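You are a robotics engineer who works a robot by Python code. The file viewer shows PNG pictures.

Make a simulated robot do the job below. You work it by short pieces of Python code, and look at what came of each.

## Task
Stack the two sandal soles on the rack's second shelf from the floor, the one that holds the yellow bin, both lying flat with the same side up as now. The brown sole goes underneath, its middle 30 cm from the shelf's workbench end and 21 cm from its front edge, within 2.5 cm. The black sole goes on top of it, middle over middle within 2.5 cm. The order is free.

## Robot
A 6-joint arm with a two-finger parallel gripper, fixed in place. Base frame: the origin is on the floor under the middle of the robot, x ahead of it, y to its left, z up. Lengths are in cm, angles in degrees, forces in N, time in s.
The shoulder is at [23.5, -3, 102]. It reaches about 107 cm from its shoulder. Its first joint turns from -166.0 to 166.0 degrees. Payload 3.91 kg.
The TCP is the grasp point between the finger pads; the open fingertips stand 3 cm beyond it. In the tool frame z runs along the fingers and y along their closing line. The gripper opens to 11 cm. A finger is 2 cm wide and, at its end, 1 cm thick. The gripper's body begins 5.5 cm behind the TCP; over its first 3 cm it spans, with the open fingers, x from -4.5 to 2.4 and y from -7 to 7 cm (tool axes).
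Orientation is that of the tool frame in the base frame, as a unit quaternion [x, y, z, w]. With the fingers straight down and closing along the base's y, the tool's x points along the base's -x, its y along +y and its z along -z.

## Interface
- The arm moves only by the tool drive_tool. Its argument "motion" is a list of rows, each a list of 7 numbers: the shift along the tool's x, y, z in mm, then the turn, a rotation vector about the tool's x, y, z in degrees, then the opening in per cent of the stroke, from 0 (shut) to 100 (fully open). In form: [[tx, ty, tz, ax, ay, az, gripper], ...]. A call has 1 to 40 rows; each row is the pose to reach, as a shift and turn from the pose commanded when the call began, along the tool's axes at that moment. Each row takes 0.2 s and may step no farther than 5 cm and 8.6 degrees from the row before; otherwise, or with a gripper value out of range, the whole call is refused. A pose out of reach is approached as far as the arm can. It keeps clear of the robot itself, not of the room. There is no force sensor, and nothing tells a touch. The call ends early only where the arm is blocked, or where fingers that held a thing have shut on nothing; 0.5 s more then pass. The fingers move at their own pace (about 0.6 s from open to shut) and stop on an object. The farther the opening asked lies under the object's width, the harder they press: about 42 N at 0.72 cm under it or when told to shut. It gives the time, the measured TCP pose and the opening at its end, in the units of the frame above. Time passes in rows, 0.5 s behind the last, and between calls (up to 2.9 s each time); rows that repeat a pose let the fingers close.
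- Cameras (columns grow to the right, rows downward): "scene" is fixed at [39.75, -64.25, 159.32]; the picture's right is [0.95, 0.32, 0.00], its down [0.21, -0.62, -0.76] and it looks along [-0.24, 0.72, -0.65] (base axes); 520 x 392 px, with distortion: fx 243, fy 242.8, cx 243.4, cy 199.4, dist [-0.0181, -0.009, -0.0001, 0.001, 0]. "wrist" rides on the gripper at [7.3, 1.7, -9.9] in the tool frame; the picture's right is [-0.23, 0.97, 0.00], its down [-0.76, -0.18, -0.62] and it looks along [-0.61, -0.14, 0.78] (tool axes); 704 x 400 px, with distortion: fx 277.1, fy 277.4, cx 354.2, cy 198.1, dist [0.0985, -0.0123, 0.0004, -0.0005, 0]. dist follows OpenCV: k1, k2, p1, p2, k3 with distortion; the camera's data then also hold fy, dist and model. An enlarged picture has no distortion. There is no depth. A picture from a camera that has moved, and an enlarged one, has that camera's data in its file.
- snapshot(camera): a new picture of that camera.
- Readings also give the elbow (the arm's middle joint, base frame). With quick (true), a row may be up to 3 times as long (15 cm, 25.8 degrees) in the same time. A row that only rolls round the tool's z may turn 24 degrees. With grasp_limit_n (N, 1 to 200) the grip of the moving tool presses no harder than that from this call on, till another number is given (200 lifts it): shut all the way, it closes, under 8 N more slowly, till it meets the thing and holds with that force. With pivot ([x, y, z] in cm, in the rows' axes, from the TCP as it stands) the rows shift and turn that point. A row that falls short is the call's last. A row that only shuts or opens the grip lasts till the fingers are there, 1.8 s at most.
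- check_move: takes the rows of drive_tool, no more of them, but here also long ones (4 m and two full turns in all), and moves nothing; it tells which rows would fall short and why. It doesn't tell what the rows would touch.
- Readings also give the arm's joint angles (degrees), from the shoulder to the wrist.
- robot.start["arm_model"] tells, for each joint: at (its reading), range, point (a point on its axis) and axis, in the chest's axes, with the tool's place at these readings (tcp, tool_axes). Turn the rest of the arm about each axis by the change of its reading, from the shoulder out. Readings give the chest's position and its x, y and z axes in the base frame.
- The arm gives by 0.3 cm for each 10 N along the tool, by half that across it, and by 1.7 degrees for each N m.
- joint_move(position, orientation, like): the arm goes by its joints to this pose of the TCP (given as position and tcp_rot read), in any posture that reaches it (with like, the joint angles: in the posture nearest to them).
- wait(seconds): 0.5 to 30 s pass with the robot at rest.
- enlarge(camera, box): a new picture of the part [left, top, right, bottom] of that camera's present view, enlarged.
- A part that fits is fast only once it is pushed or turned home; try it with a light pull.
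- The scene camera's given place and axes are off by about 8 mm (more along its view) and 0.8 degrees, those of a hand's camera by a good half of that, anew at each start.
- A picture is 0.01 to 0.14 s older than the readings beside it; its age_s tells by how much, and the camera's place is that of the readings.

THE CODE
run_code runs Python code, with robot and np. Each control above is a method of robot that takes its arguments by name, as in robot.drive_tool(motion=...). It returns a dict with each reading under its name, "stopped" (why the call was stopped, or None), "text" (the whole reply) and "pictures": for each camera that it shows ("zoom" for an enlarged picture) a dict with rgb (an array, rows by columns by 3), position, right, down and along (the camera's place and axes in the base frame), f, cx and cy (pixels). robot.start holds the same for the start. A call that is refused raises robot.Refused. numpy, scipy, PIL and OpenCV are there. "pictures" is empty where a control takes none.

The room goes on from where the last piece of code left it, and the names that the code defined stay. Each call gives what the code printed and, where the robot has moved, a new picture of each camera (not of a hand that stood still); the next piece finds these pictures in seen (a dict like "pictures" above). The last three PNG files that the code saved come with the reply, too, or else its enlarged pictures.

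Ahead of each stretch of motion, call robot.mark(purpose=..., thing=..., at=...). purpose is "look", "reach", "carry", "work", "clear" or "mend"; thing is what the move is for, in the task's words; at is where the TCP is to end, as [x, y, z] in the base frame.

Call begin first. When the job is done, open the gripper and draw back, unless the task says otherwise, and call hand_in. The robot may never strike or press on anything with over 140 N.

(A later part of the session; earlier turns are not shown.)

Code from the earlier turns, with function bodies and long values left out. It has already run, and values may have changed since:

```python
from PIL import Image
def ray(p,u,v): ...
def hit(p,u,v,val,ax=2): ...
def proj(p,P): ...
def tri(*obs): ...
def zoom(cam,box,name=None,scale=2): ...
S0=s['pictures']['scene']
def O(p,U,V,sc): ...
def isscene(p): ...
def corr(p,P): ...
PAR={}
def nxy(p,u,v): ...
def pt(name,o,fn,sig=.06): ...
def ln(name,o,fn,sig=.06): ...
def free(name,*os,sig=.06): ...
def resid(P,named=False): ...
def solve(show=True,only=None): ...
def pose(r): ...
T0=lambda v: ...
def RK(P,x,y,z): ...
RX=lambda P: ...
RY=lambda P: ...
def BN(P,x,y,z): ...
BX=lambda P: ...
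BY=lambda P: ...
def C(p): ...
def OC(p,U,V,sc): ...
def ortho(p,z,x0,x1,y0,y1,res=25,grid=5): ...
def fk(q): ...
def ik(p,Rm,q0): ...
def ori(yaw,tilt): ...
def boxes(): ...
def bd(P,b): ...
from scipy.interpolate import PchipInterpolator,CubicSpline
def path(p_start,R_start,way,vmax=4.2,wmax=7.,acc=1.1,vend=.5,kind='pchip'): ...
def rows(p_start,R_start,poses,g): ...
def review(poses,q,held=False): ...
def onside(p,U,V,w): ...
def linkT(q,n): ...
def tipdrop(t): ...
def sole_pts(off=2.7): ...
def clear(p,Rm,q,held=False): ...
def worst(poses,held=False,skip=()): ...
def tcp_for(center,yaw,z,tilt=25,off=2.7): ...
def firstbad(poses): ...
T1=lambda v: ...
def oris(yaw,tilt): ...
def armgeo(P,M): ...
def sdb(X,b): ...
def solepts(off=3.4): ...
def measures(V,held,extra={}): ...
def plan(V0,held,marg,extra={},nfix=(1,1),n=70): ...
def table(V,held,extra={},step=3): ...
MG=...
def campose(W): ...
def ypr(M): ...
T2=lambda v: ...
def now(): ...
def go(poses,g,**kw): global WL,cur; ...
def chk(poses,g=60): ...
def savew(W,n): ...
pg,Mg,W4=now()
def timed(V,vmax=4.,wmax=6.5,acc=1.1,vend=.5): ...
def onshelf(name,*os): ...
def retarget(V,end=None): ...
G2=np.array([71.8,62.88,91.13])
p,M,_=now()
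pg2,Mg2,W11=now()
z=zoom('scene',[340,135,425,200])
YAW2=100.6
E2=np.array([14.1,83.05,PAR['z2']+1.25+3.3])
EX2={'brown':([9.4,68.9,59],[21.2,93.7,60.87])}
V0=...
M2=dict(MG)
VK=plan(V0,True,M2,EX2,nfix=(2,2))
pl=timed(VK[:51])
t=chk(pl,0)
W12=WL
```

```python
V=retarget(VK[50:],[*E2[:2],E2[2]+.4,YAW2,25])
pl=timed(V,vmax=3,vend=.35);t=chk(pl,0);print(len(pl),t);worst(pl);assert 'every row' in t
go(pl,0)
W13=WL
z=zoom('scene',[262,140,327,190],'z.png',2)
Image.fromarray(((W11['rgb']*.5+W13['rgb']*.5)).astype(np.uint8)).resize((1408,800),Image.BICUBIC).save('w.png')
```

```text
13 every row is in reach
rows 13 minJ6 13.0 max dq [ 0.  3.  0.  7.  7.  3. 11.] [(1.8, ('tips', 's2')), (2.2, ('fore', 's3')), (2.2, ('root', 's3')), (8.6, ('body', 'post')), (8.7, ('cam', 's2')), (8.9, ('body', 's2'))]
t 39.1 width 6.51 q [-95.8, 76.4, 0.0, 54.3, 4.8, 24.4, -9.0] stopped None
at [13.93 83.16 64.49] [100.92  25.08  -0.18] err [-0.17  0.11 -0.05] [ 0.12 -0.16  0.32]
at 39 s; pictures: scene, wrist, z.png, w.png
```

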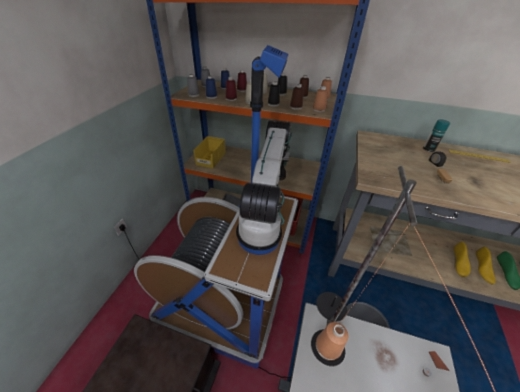

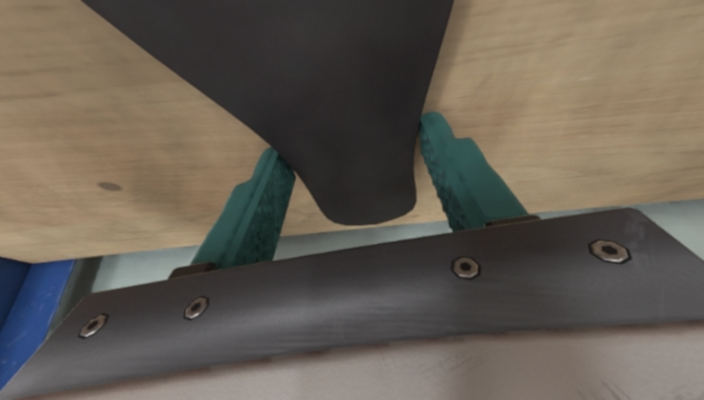

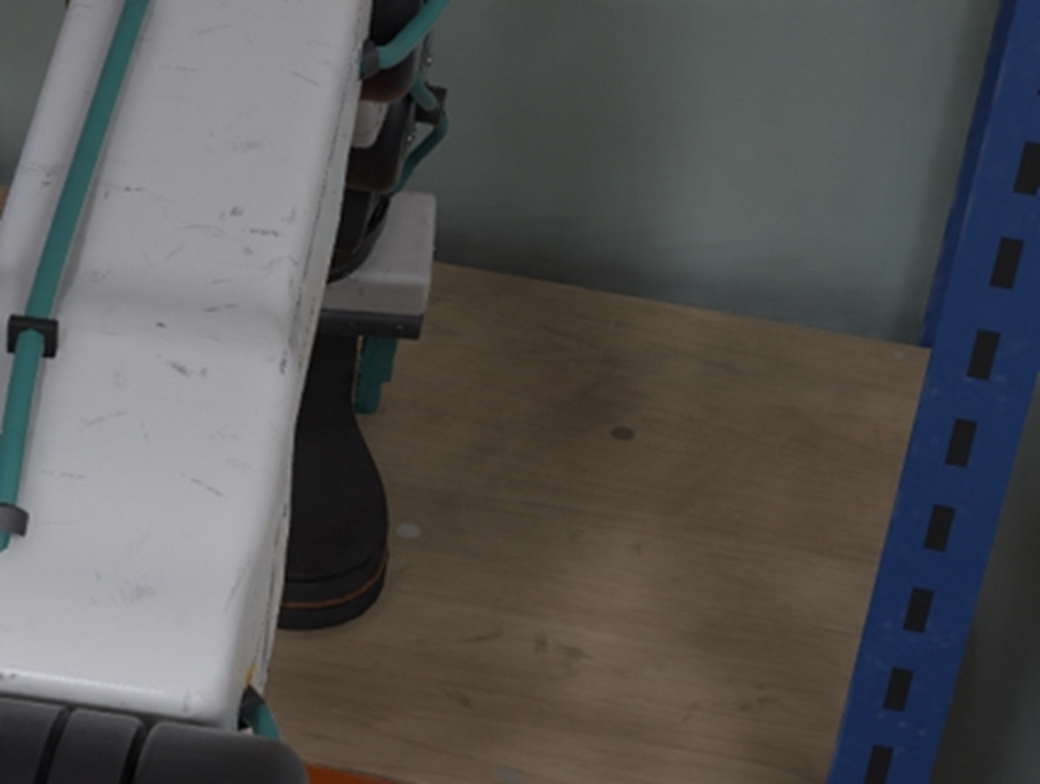

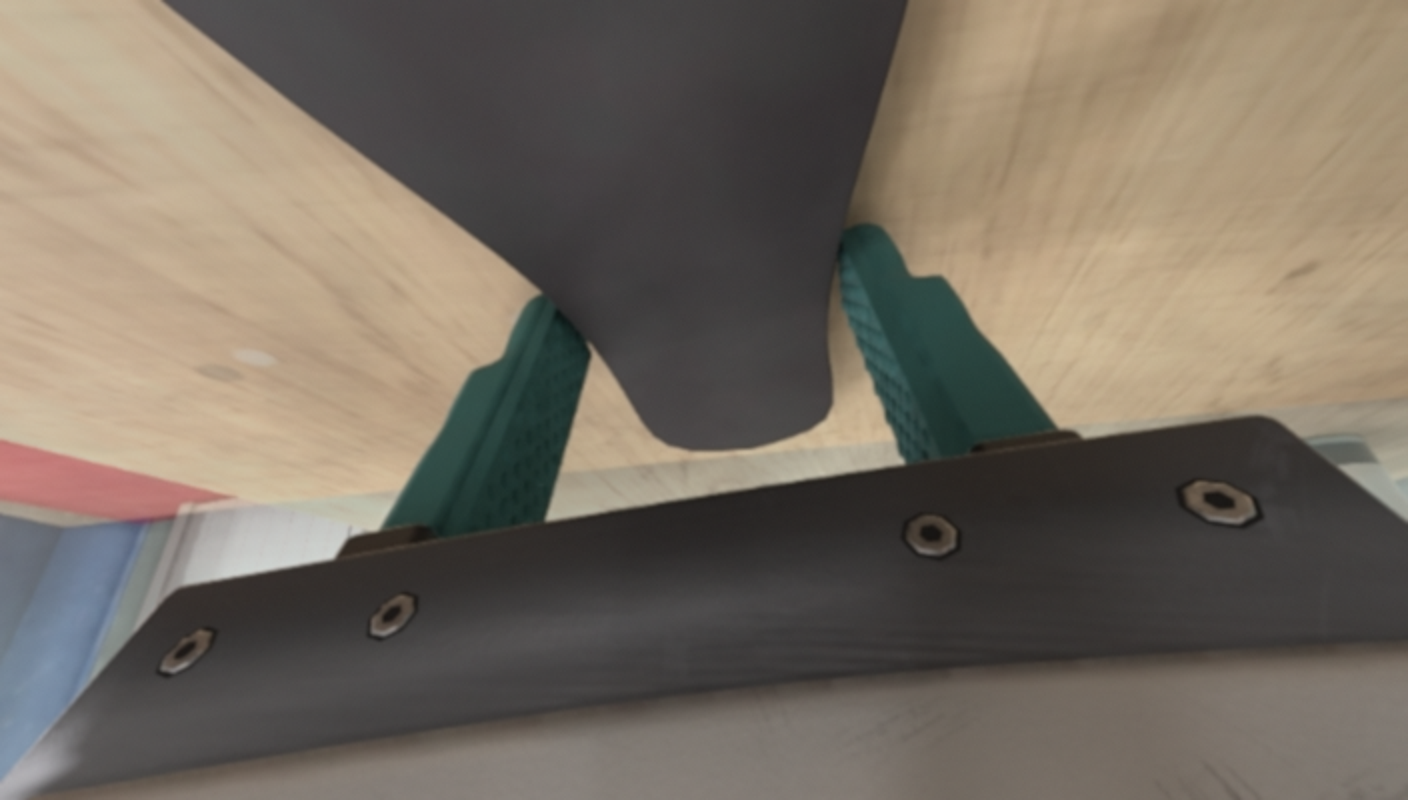

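```python
go([(np.array([14.03,83.08,E2[2]]),ori(100.8,25.05))]*3,[0,0,100])
W14=WL
Image.fromarray(ortho(W14,PAR['z2']+2.5,0,30,62,100,res=28)).save('o2.png')
p,M,_=now()
EX3={'stack':([9.4,68.9,59],[21.2,93.7,62.12])}
V0=[[*p,100.8,25],[p[0],p[1],65.9,100.8,25],[14.6,80,66,100,25],[16,74,66.6,97,23],[18.5,68,68,90,20],[20,63,69.5,88,17],[21,58,71.5,88,15],[22,54,73.5,88,13]]
M3=dict(post=6.5,stand=6,s2=lambda V:np.interp(V[:,1],[62,80],[5,0]),s3=lambda V:np.interp(V[:,1],[60,76],[5,2.3]),stack=lambda V:np.interp(V[:,1],[66,76,82,83],[2.5,1.2,.8,-1.5]),mast=MG['mast'],j6=11)
VO=plan(V0,False,M3,EX3,nfix=(2,1),n=40);table(VO,False,EX3,2)
pl=timed(VO,vmax=3.5,vend=.6);print(chk(pl,100));worst(pl)
```

```text
t 40.4 width 11.02 q [-95.7, 76.6, 0.0, 54.5, 5.3, 24.1, -9.6] stopped None
at [14.11 82.92 64.13] [100.88  24.96  -0.06] err [ 0.08 -0.16 -0.01] [-0.08 -0.07  0.08]
['post', 's3', 's2', 'bench', 'stand', 'stack', 'mast', 'j1', 'j2', 'j5', 'j6']
0 [ 14.1  82.9  64.1 100.8  25. ] [ 19.    2.7   1.3  36.8  25.8  -1.1   1.3 -95.7  76.6   5.3  24. ]
2 [ 14.3  82.8  65.2 100.4  25.2] [ 18.9   2.4   2.3  36.6  26.5  -0.1   1.4 -95.6  75.1   5.   23.7]
4 [14.9 82.5 65.8 99.3 25.6] [ 18.7   2.3   2.9  36.1  27.    0.5   1.7 -95.3  73.8   4.4  22.5]
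6 [15.7 82.  66.  97.8 26.1] [ 18.4   2.3   3.2  35.5  27.3   0.7   2.1 -94.9  72.7   3.6  20.8]
8 [16.6 81.4 66.1 96.5 26.5] [ 18.    2.3   3.2  34.7  27.6   0.8   2.6 -94.4  71.6   2.8  19.1]
10 [17.5 80.8 66.1 95.4 26.6] [ 17.6   2.3   3.3  33.9  27.7   0.9   3.1 -93.9  70.5   2.2  17.7]
12 [18.5 80.  66.2 94.6 26.5] [ 17.2   2.3   3.4  33.   27.9   0.9   3.7 -93.3  69.5   2.   16.6]
14 [19.4 79.3 66.3 94.  26.2] [ 16.2   2.3   3.4  32.2  28.    1.    4.3 -92.7  68.5   2.1  15.8]
16 [20.4 78.4 66.4 93.5 25.9] [ 15.    2.3   3.5  31.3  28.    1.1   5.  -92.   67.5   2.4  15.1]
18 [21.4 77.6 66.5 93.  25.5] [ 13.7   2.4   3.6  30.3  28.1   1.2   5.7 -91.3  66.5   2.9  14.5]
20 [22.3 76.6 66.6 92.7 24.9] [ 12.4   2.5   3.7  29.4  28.2   1.3   6.4 -90.6  65.5   3.6  14. ]
22 [23.3 75.6 66.7 92.4 24.2] [ 11.1   2.5   3.9  28.4  28.3   1.5   7.1 -89.9  64.4   4.4  13.8]
24 [24.2 74.5 67.  92.3 23.3] [  9.8   2.6   4.1  27.6  28.5   1.7   7.9 -89.1  63.3   5.2  13.8]
26 [25.  73.3 67.2 92.2 22.2] [  8.6   2.8   4.3  26.8  28.6   1.9   8.5 -88.5  62.1   5.8  14.1]
28 [25.7 71.9 67.4 92.2 20.8] [  7.6   3.    4.5  26.1  28.4   2.1   9.1 -87.9  60.8   6.1  14.5]
30 [26.1 70.2 67.4 92.2 19.2] [  6.8   3.4   4.5  25.7  28.    2.1   9.5 -87.5  59.6   6.   14.8]
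32 [26.3 68.1 67.2 92.  17.3] [  6.5   4.1   4.3  25.5  27.4   2.2   9.7 -87.3  58.4   5.4  15. ]
34 [26.1 65.5 67.1 91.6 15.3] [  6.7   5.1   4.2  25.7  25.5   2.9   9.5 -87.5  56.7   4.3  14.6]
36 [25.3 62.  68.  90.7 13.8] [  7.8   6.5   5.2  26.7  22.3   6.2   8.7 -88.3  53.3   2.5  13.4]
38 [23.4 57.1 71.  89.1 13. ] [  9.6   8.8   8.7  28.6  17.6  11.8   3.1 -90.2  46.7  -1.2  11.3]
39 [22.  54.  73.5 88.  13. ] [ 11.3   9.8  11.8  29.9  14.5  15.7  -8.5 -91.8  41.7  -4.7  10.4]
every row is in reach
rows 15 minJ6 10.0 max dq [2. 3. 0. 6. 2. 4. 4.] [(2.1, ('tips', 's2')), (2.2, ('fore', 's3')), (2.3, ('root', 's3')), (6.5, ('body', 'post')), (9.0, ('cam', 's2')), (9.0, ('tips', 'post'))]
at 40 s; pictures: scene, wrist, o2.png
```

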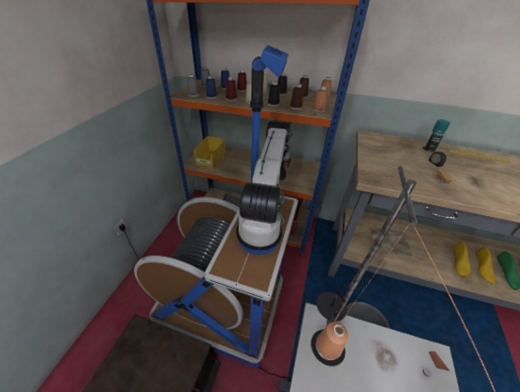

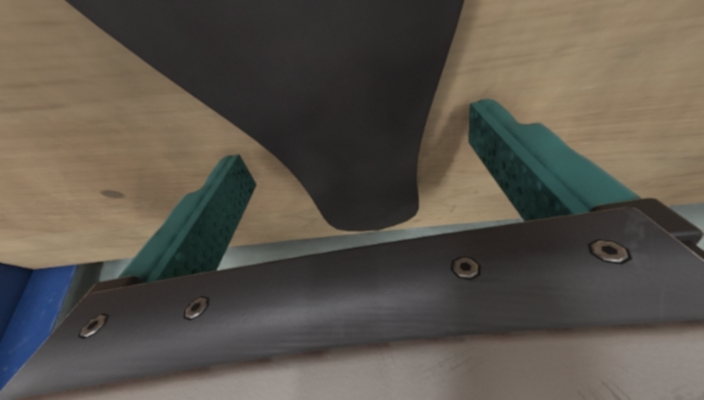

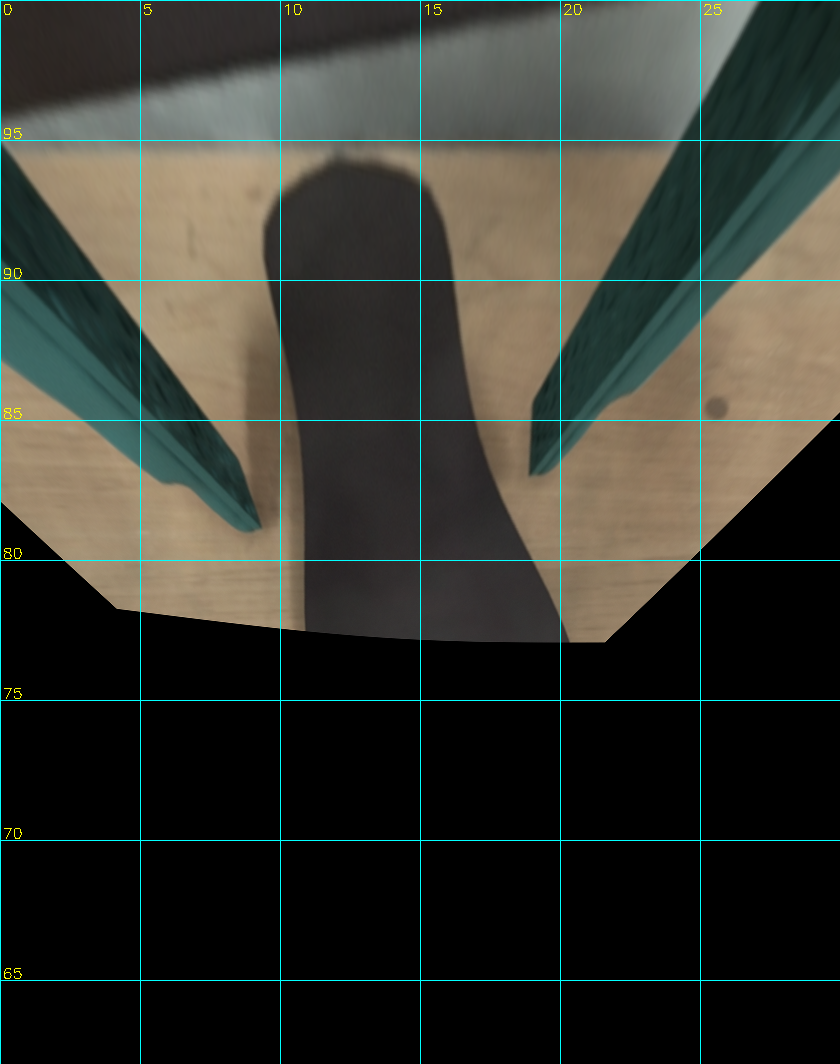

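```python
EX3={'stack':([9.4,68.9,59],[21.2,93.7,62.45])}
Wp=np.array([[*p,100.8,25],[14.2,82.5,65.7,100.8,25],[14.8,79.3,66.2,100.8,24.7],[15.7,74.5,66.6,100.5,22],[16.9,69,67.5,99,18],[18.8,63,68.8,97,14],[21.3,56,70,95,10]])
d=np.r_[0,np.cumsum(np.linalg.norm(np.diff(Wp[:,:3],axis=0),axis=1))]
VO=PchipInterpolator(d,Wp)(np.linspace(0,d[-1],40));table(VO,False,EX3,2)
pl=timed(VO,vmax=3.2,vend=.6,acc=.9);print(chk(pl,100));worst(pl);print(np.array([a for a,b in pl]))
```

```text
['post', 's3', 's2', 'bench', 'stand', 'stack', 'mast', 'j1', 'j2', 'j5', 'j6']
0 [ 14.1  82.9  64.1 100.8  25. ] [ 19.    2.7   1.3  36.8  25.8  -1.5   1.3 -95.7  76.6   5.3  24. ]
2 [ 14.2  82.5  65.7 100.8  25. ] [ 19.    2.3   2.8  36.8  26.8   0.1   1.3 -95.7  74.3   5.4  23.8]
4 [ 14.4  81.4  66.  100.8  24.9] [ 19.1   2.1   3.1  36.5  27.4   0.4   1.4 -95.6  72.4   5.8  22. ]
6 [ 14.7  79.7  66.2 100.8  24.8] [ 19.1   2.1   3.3  36.2  27.8   0.6   1.5 -95.5  70.    6.6  19.5]
8 [ 15.   78.2  66.3 100.8  24.4] [ 19.2   2.1   3.5  36.   28.    0.7   1.6 -95.4  68.1   7.2  17.9]
10 [ 15.3  76.7  66.4 100.7  23.5] [ 18.7   2.2   3.6  35.7  28.1   0.8   1.7 -95.3  66.5   7.3  17.1]
12 [ 15.6  75.2  66.5 100.6  22.5] [ 17.9   2.4   3.7  35.5  28.2   0.9   1.7 -95.3  65.    7.1  16.6]
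14 [ 15.8  73.8  66.7 100.4  21.5] [ 17.2   2.7   3.8  35.2  28.3   1.1   1.8 -95.2  63.5   6.9  16.1]
16 [ 16.1  72.3  66.9 100.   20.5] [ 16.5   2.9   4.   35.   28.4   1.3   1.9 -95.1  62.1   6.4  15.8]
18 [16.5 70.8 67.2 99.6 19.3] [ 16.    3.3   4.3  34.7  28.2   1.5   2.  -95.   60.6   5.6  15.6]
20 [16.8 69.4 67.4 99.1 18.3] [ 15.5   3.6   4.6  34.4  27.9   1.8   2.1 -94.9  59.2   4.9  15.5]
22 [17.2 68.  67.7 98.7 17.3] [ 15.1   4.    4.8  34.1  27.4   2.3   2.3 -94.7  57.9   4.4  15.4]
24 [17.6 66.5 68.  98.2 16.3] [ 14.7   4.5   5.2  33.7  26.1   3.    2.5 -94.5  56.5   3.9  15.2]
26 [18.1 65.1 68.3 97.7 15.4] [ 14.3   4.9   5.5  33.3  24.9   3.8   2.7 -94.3  55.2   3.5  15.1]
28 [18.6 63.7 68.7 97.2 14.5] [ 13.9   5.4   5.8  32.9  23.6   5.    3.  -94.   53.9   3.1  15. ]
30 [19.  62.3 68.9 96.8 13.6] [ 13.5   6.    6.1  32.5  22.4   6.2   3.3 -93.7  52.7   2.9  14.8]
32 [19.5 60.9 69.2 96.4 12.7] [ 13.2   6.6   6.3  32.   21.1   7.5   3.3 -93.3  51.5   2.7  14.6]
34 [20.  59.5 69.4 96.  11.9] [ 13.    7.3   6.6  31.6  19.9   8.9   3.  -93.   50.3   2.5  14.4]
36 [20.5 58.1 69.7 95.6 11.1] [ 12.8   7.9   7.   31.1  18.6  10.3   2.7 -92.6  49.2   2.4  14.1]
38 [21.  56.7 69.9 95.2 10.4] [ 12.2   8.7   7.5  30.6  17.3  11.7   2.5 -92.2  48.1   2.3  13.8]
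39 [21.3 56.  70.  95.  10. ] [ 12.    9.    7.8  30.4  16.7  12.4   2.4 -91.9  47.5   2.2  13.7]
every row is in reach
rows 13 minJ6 14.0 max dq [1. 4. 0. 7. 1. 3. 2.] [(2.0, ('tips', 's2')), (2.1, ('fore', 's3')), (2.3, ('root', 's3')), (8.9, ('cam', 's2')), (9.1, ('body', 's2')), (10.6, ('hand', 's2'))]
[[14.13 82.86 64.74]
 [14.28 82.11 65.86]
 [14.7  79.82 66.15]
 [15.26 76.78 66.41]
 [15.85 73.75 66.69]
 [16.48 70.76 67.17]
 [17.23 67.81 67.74]
 [18.15 64.92 68.39]
 [19.12 62.04 68.98]
 [19.99 59.56 69.43]
 [20.66 57.72 69.74]
 [21.1  56.54 69.92]
 [21.3  56.   70.  ]]
at 40 s; pictures: scene, wrist
```

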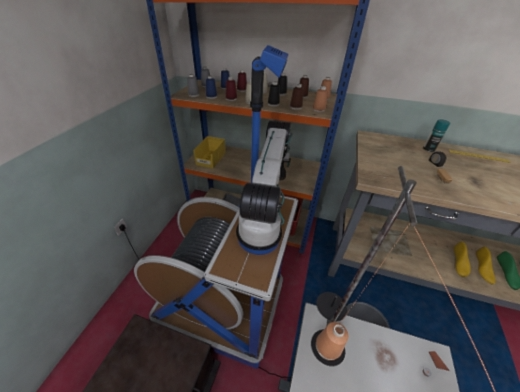

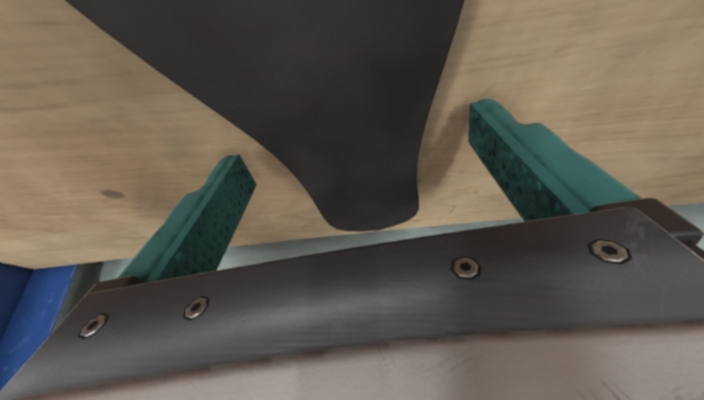

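```python
robot.mark(purpose='clear',thing='black sole',at=[21.3,56,70])
go(pl,100)
W15=WL;savew(W15,'w.png')
zf=zoom('scene',[262,140,327,190],'z.png',2)
Image.fromarray(np.hstack([ortho(W15,PAR['z2']+h,6,28,58,84,res=28) for h in(0,2.8)])).save('o2.png')
```

```text
t 43.3 width 11.02 q [-92.1, 47.5, 0.0, 109.0, 2.3, 13.2, -4.8] stopped None
at [21.13 55.92 69.9 ] [94.75 10.3   0.05] err [-0.17 -0.08 -0.1 ] [ 0.29  0.07 -0.25]
at 43 s; pictures: scene, wrist, w.png, z.png, o2.png
```

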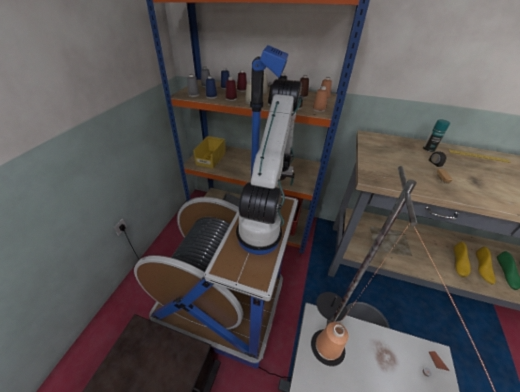

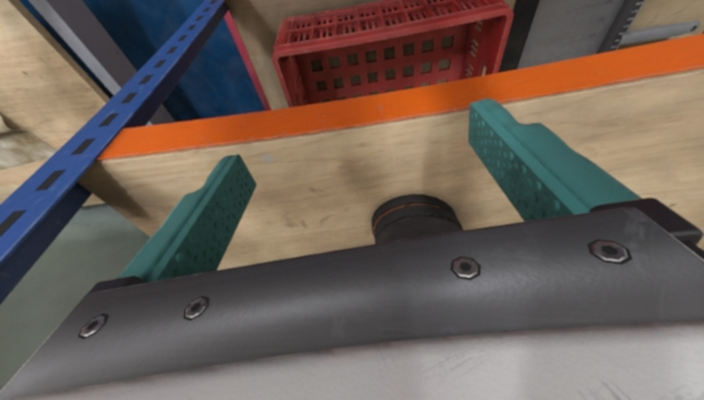

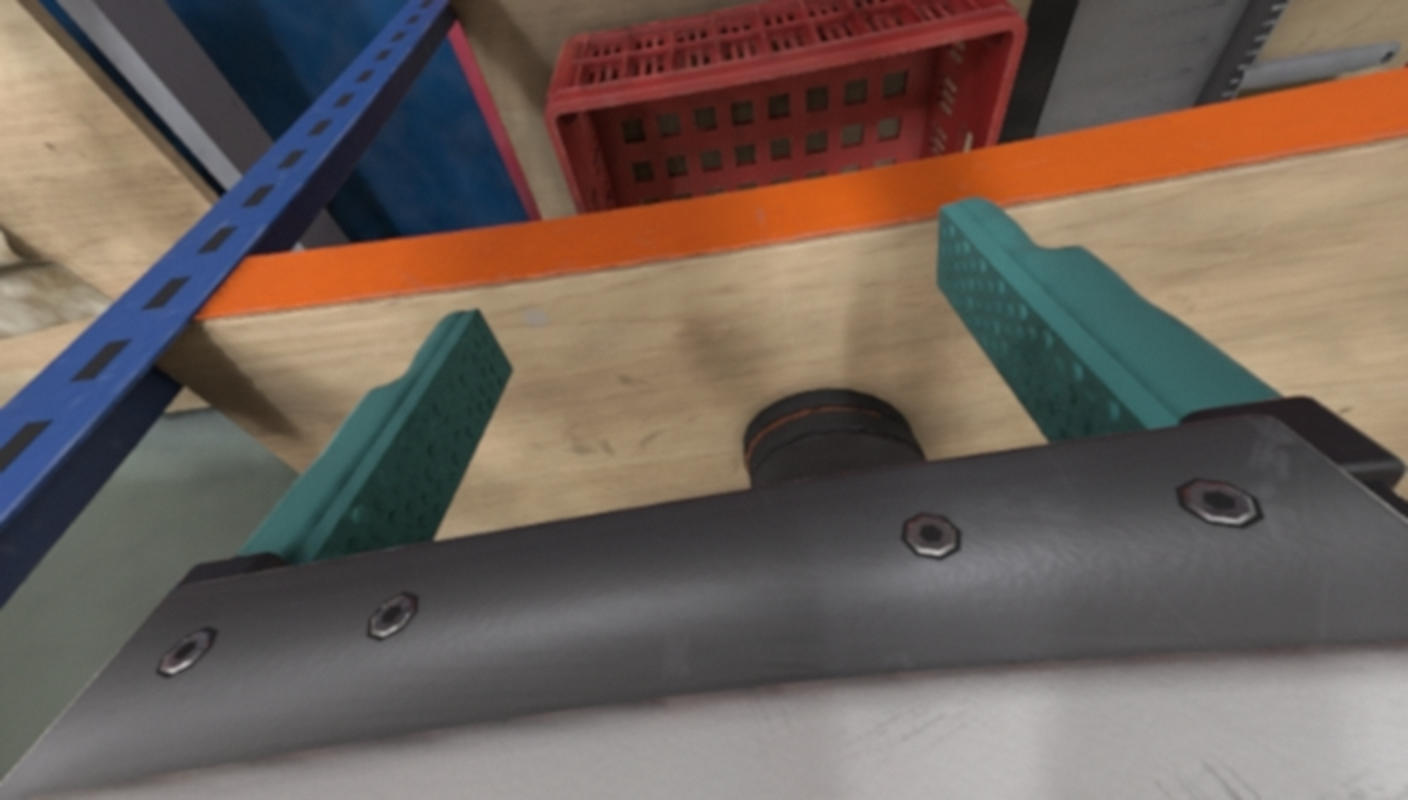

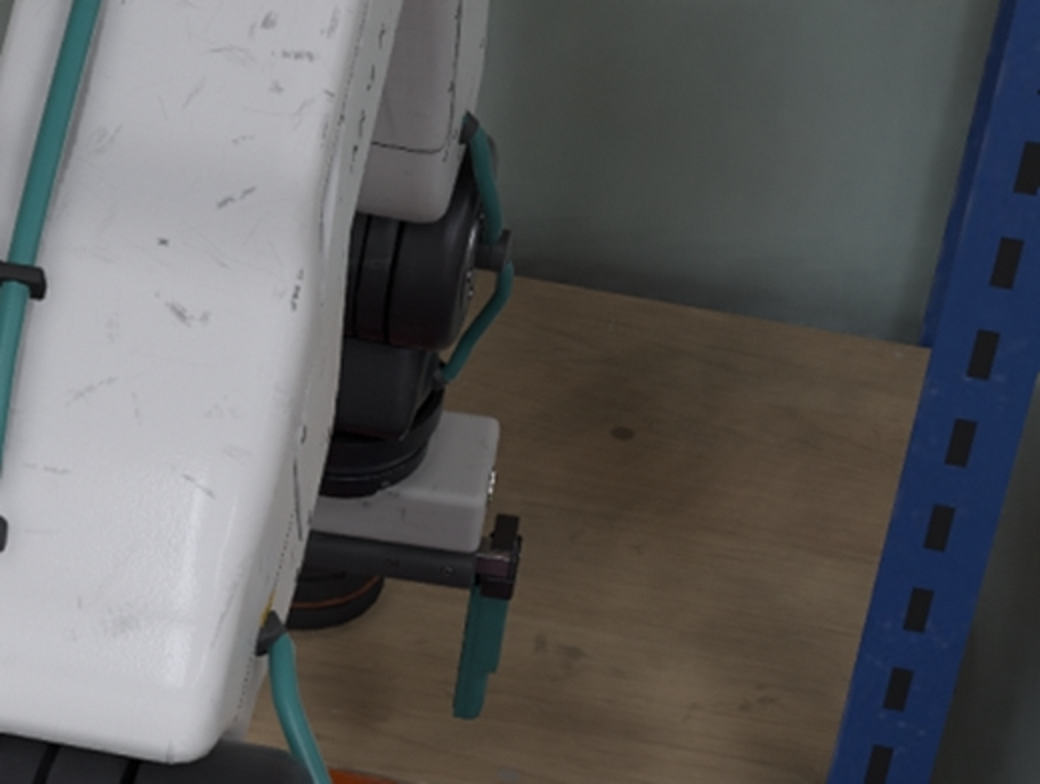

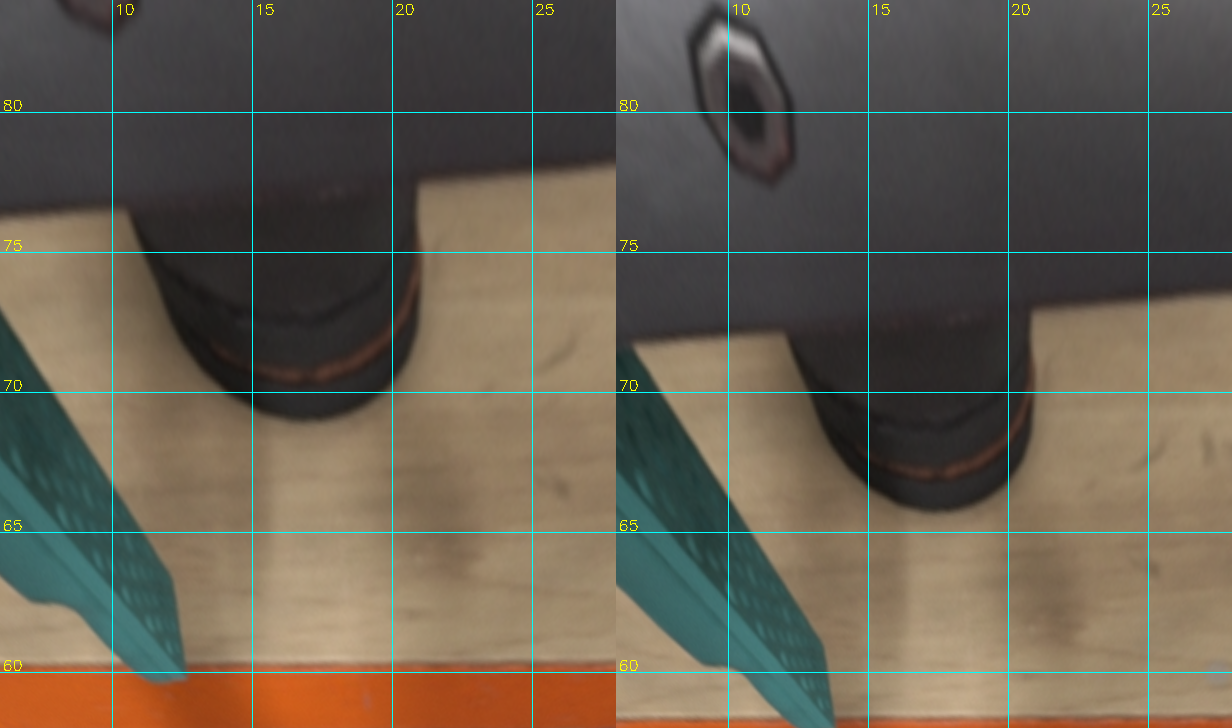

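```python
mid=(np.array([16.85,69.0])+np.array([12.2,93.45]))/2
print('from end',hit(*OC(W15,290,468,2),PAR['z2'])[0]-mid[0],'from front',mid[1]-hit(*OC(W15,800,241,2),PAR['z2'])[1])
SF=robot.snapshot(camera='scene')['pictures']['scene']
Image.fromarray(np.hstack([S0['rgb'][40:260,160:],SF['rgb'][40:260,160:]])).resize((1584,484),Image.BICUBIC).save('cmp.png')
```

```text
from end 30.065799026134712 from front 20.917665423548087
at 43 s; pictures: cmp.png
```

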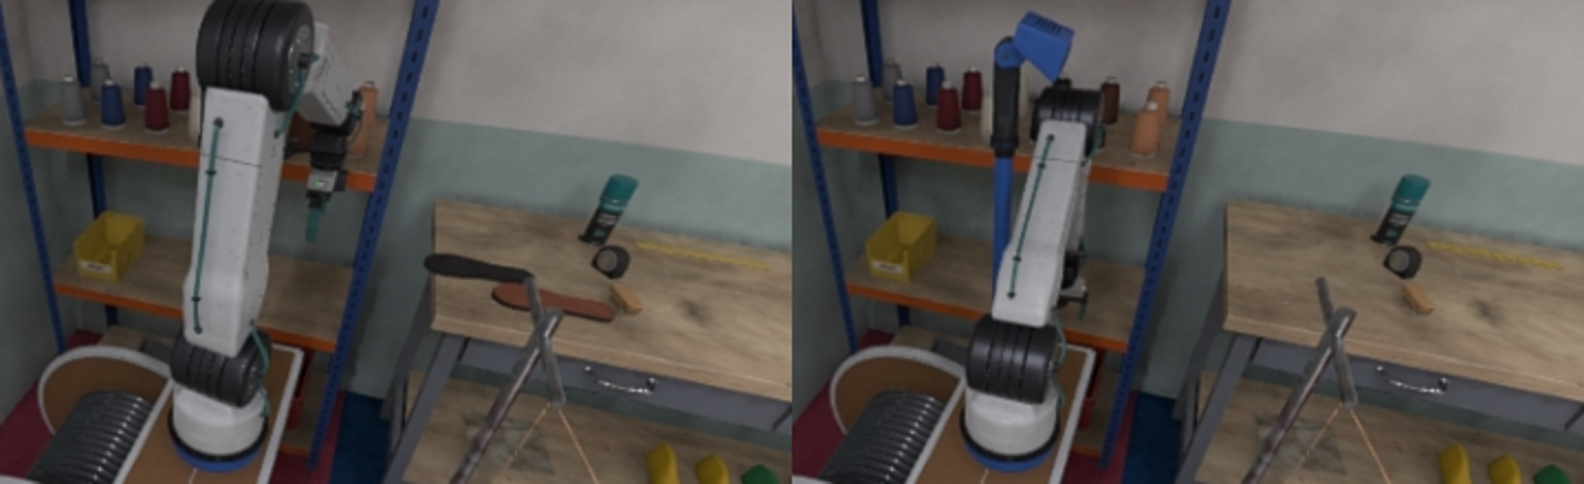

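Request:
hand_in()

```text
Handed in.
```

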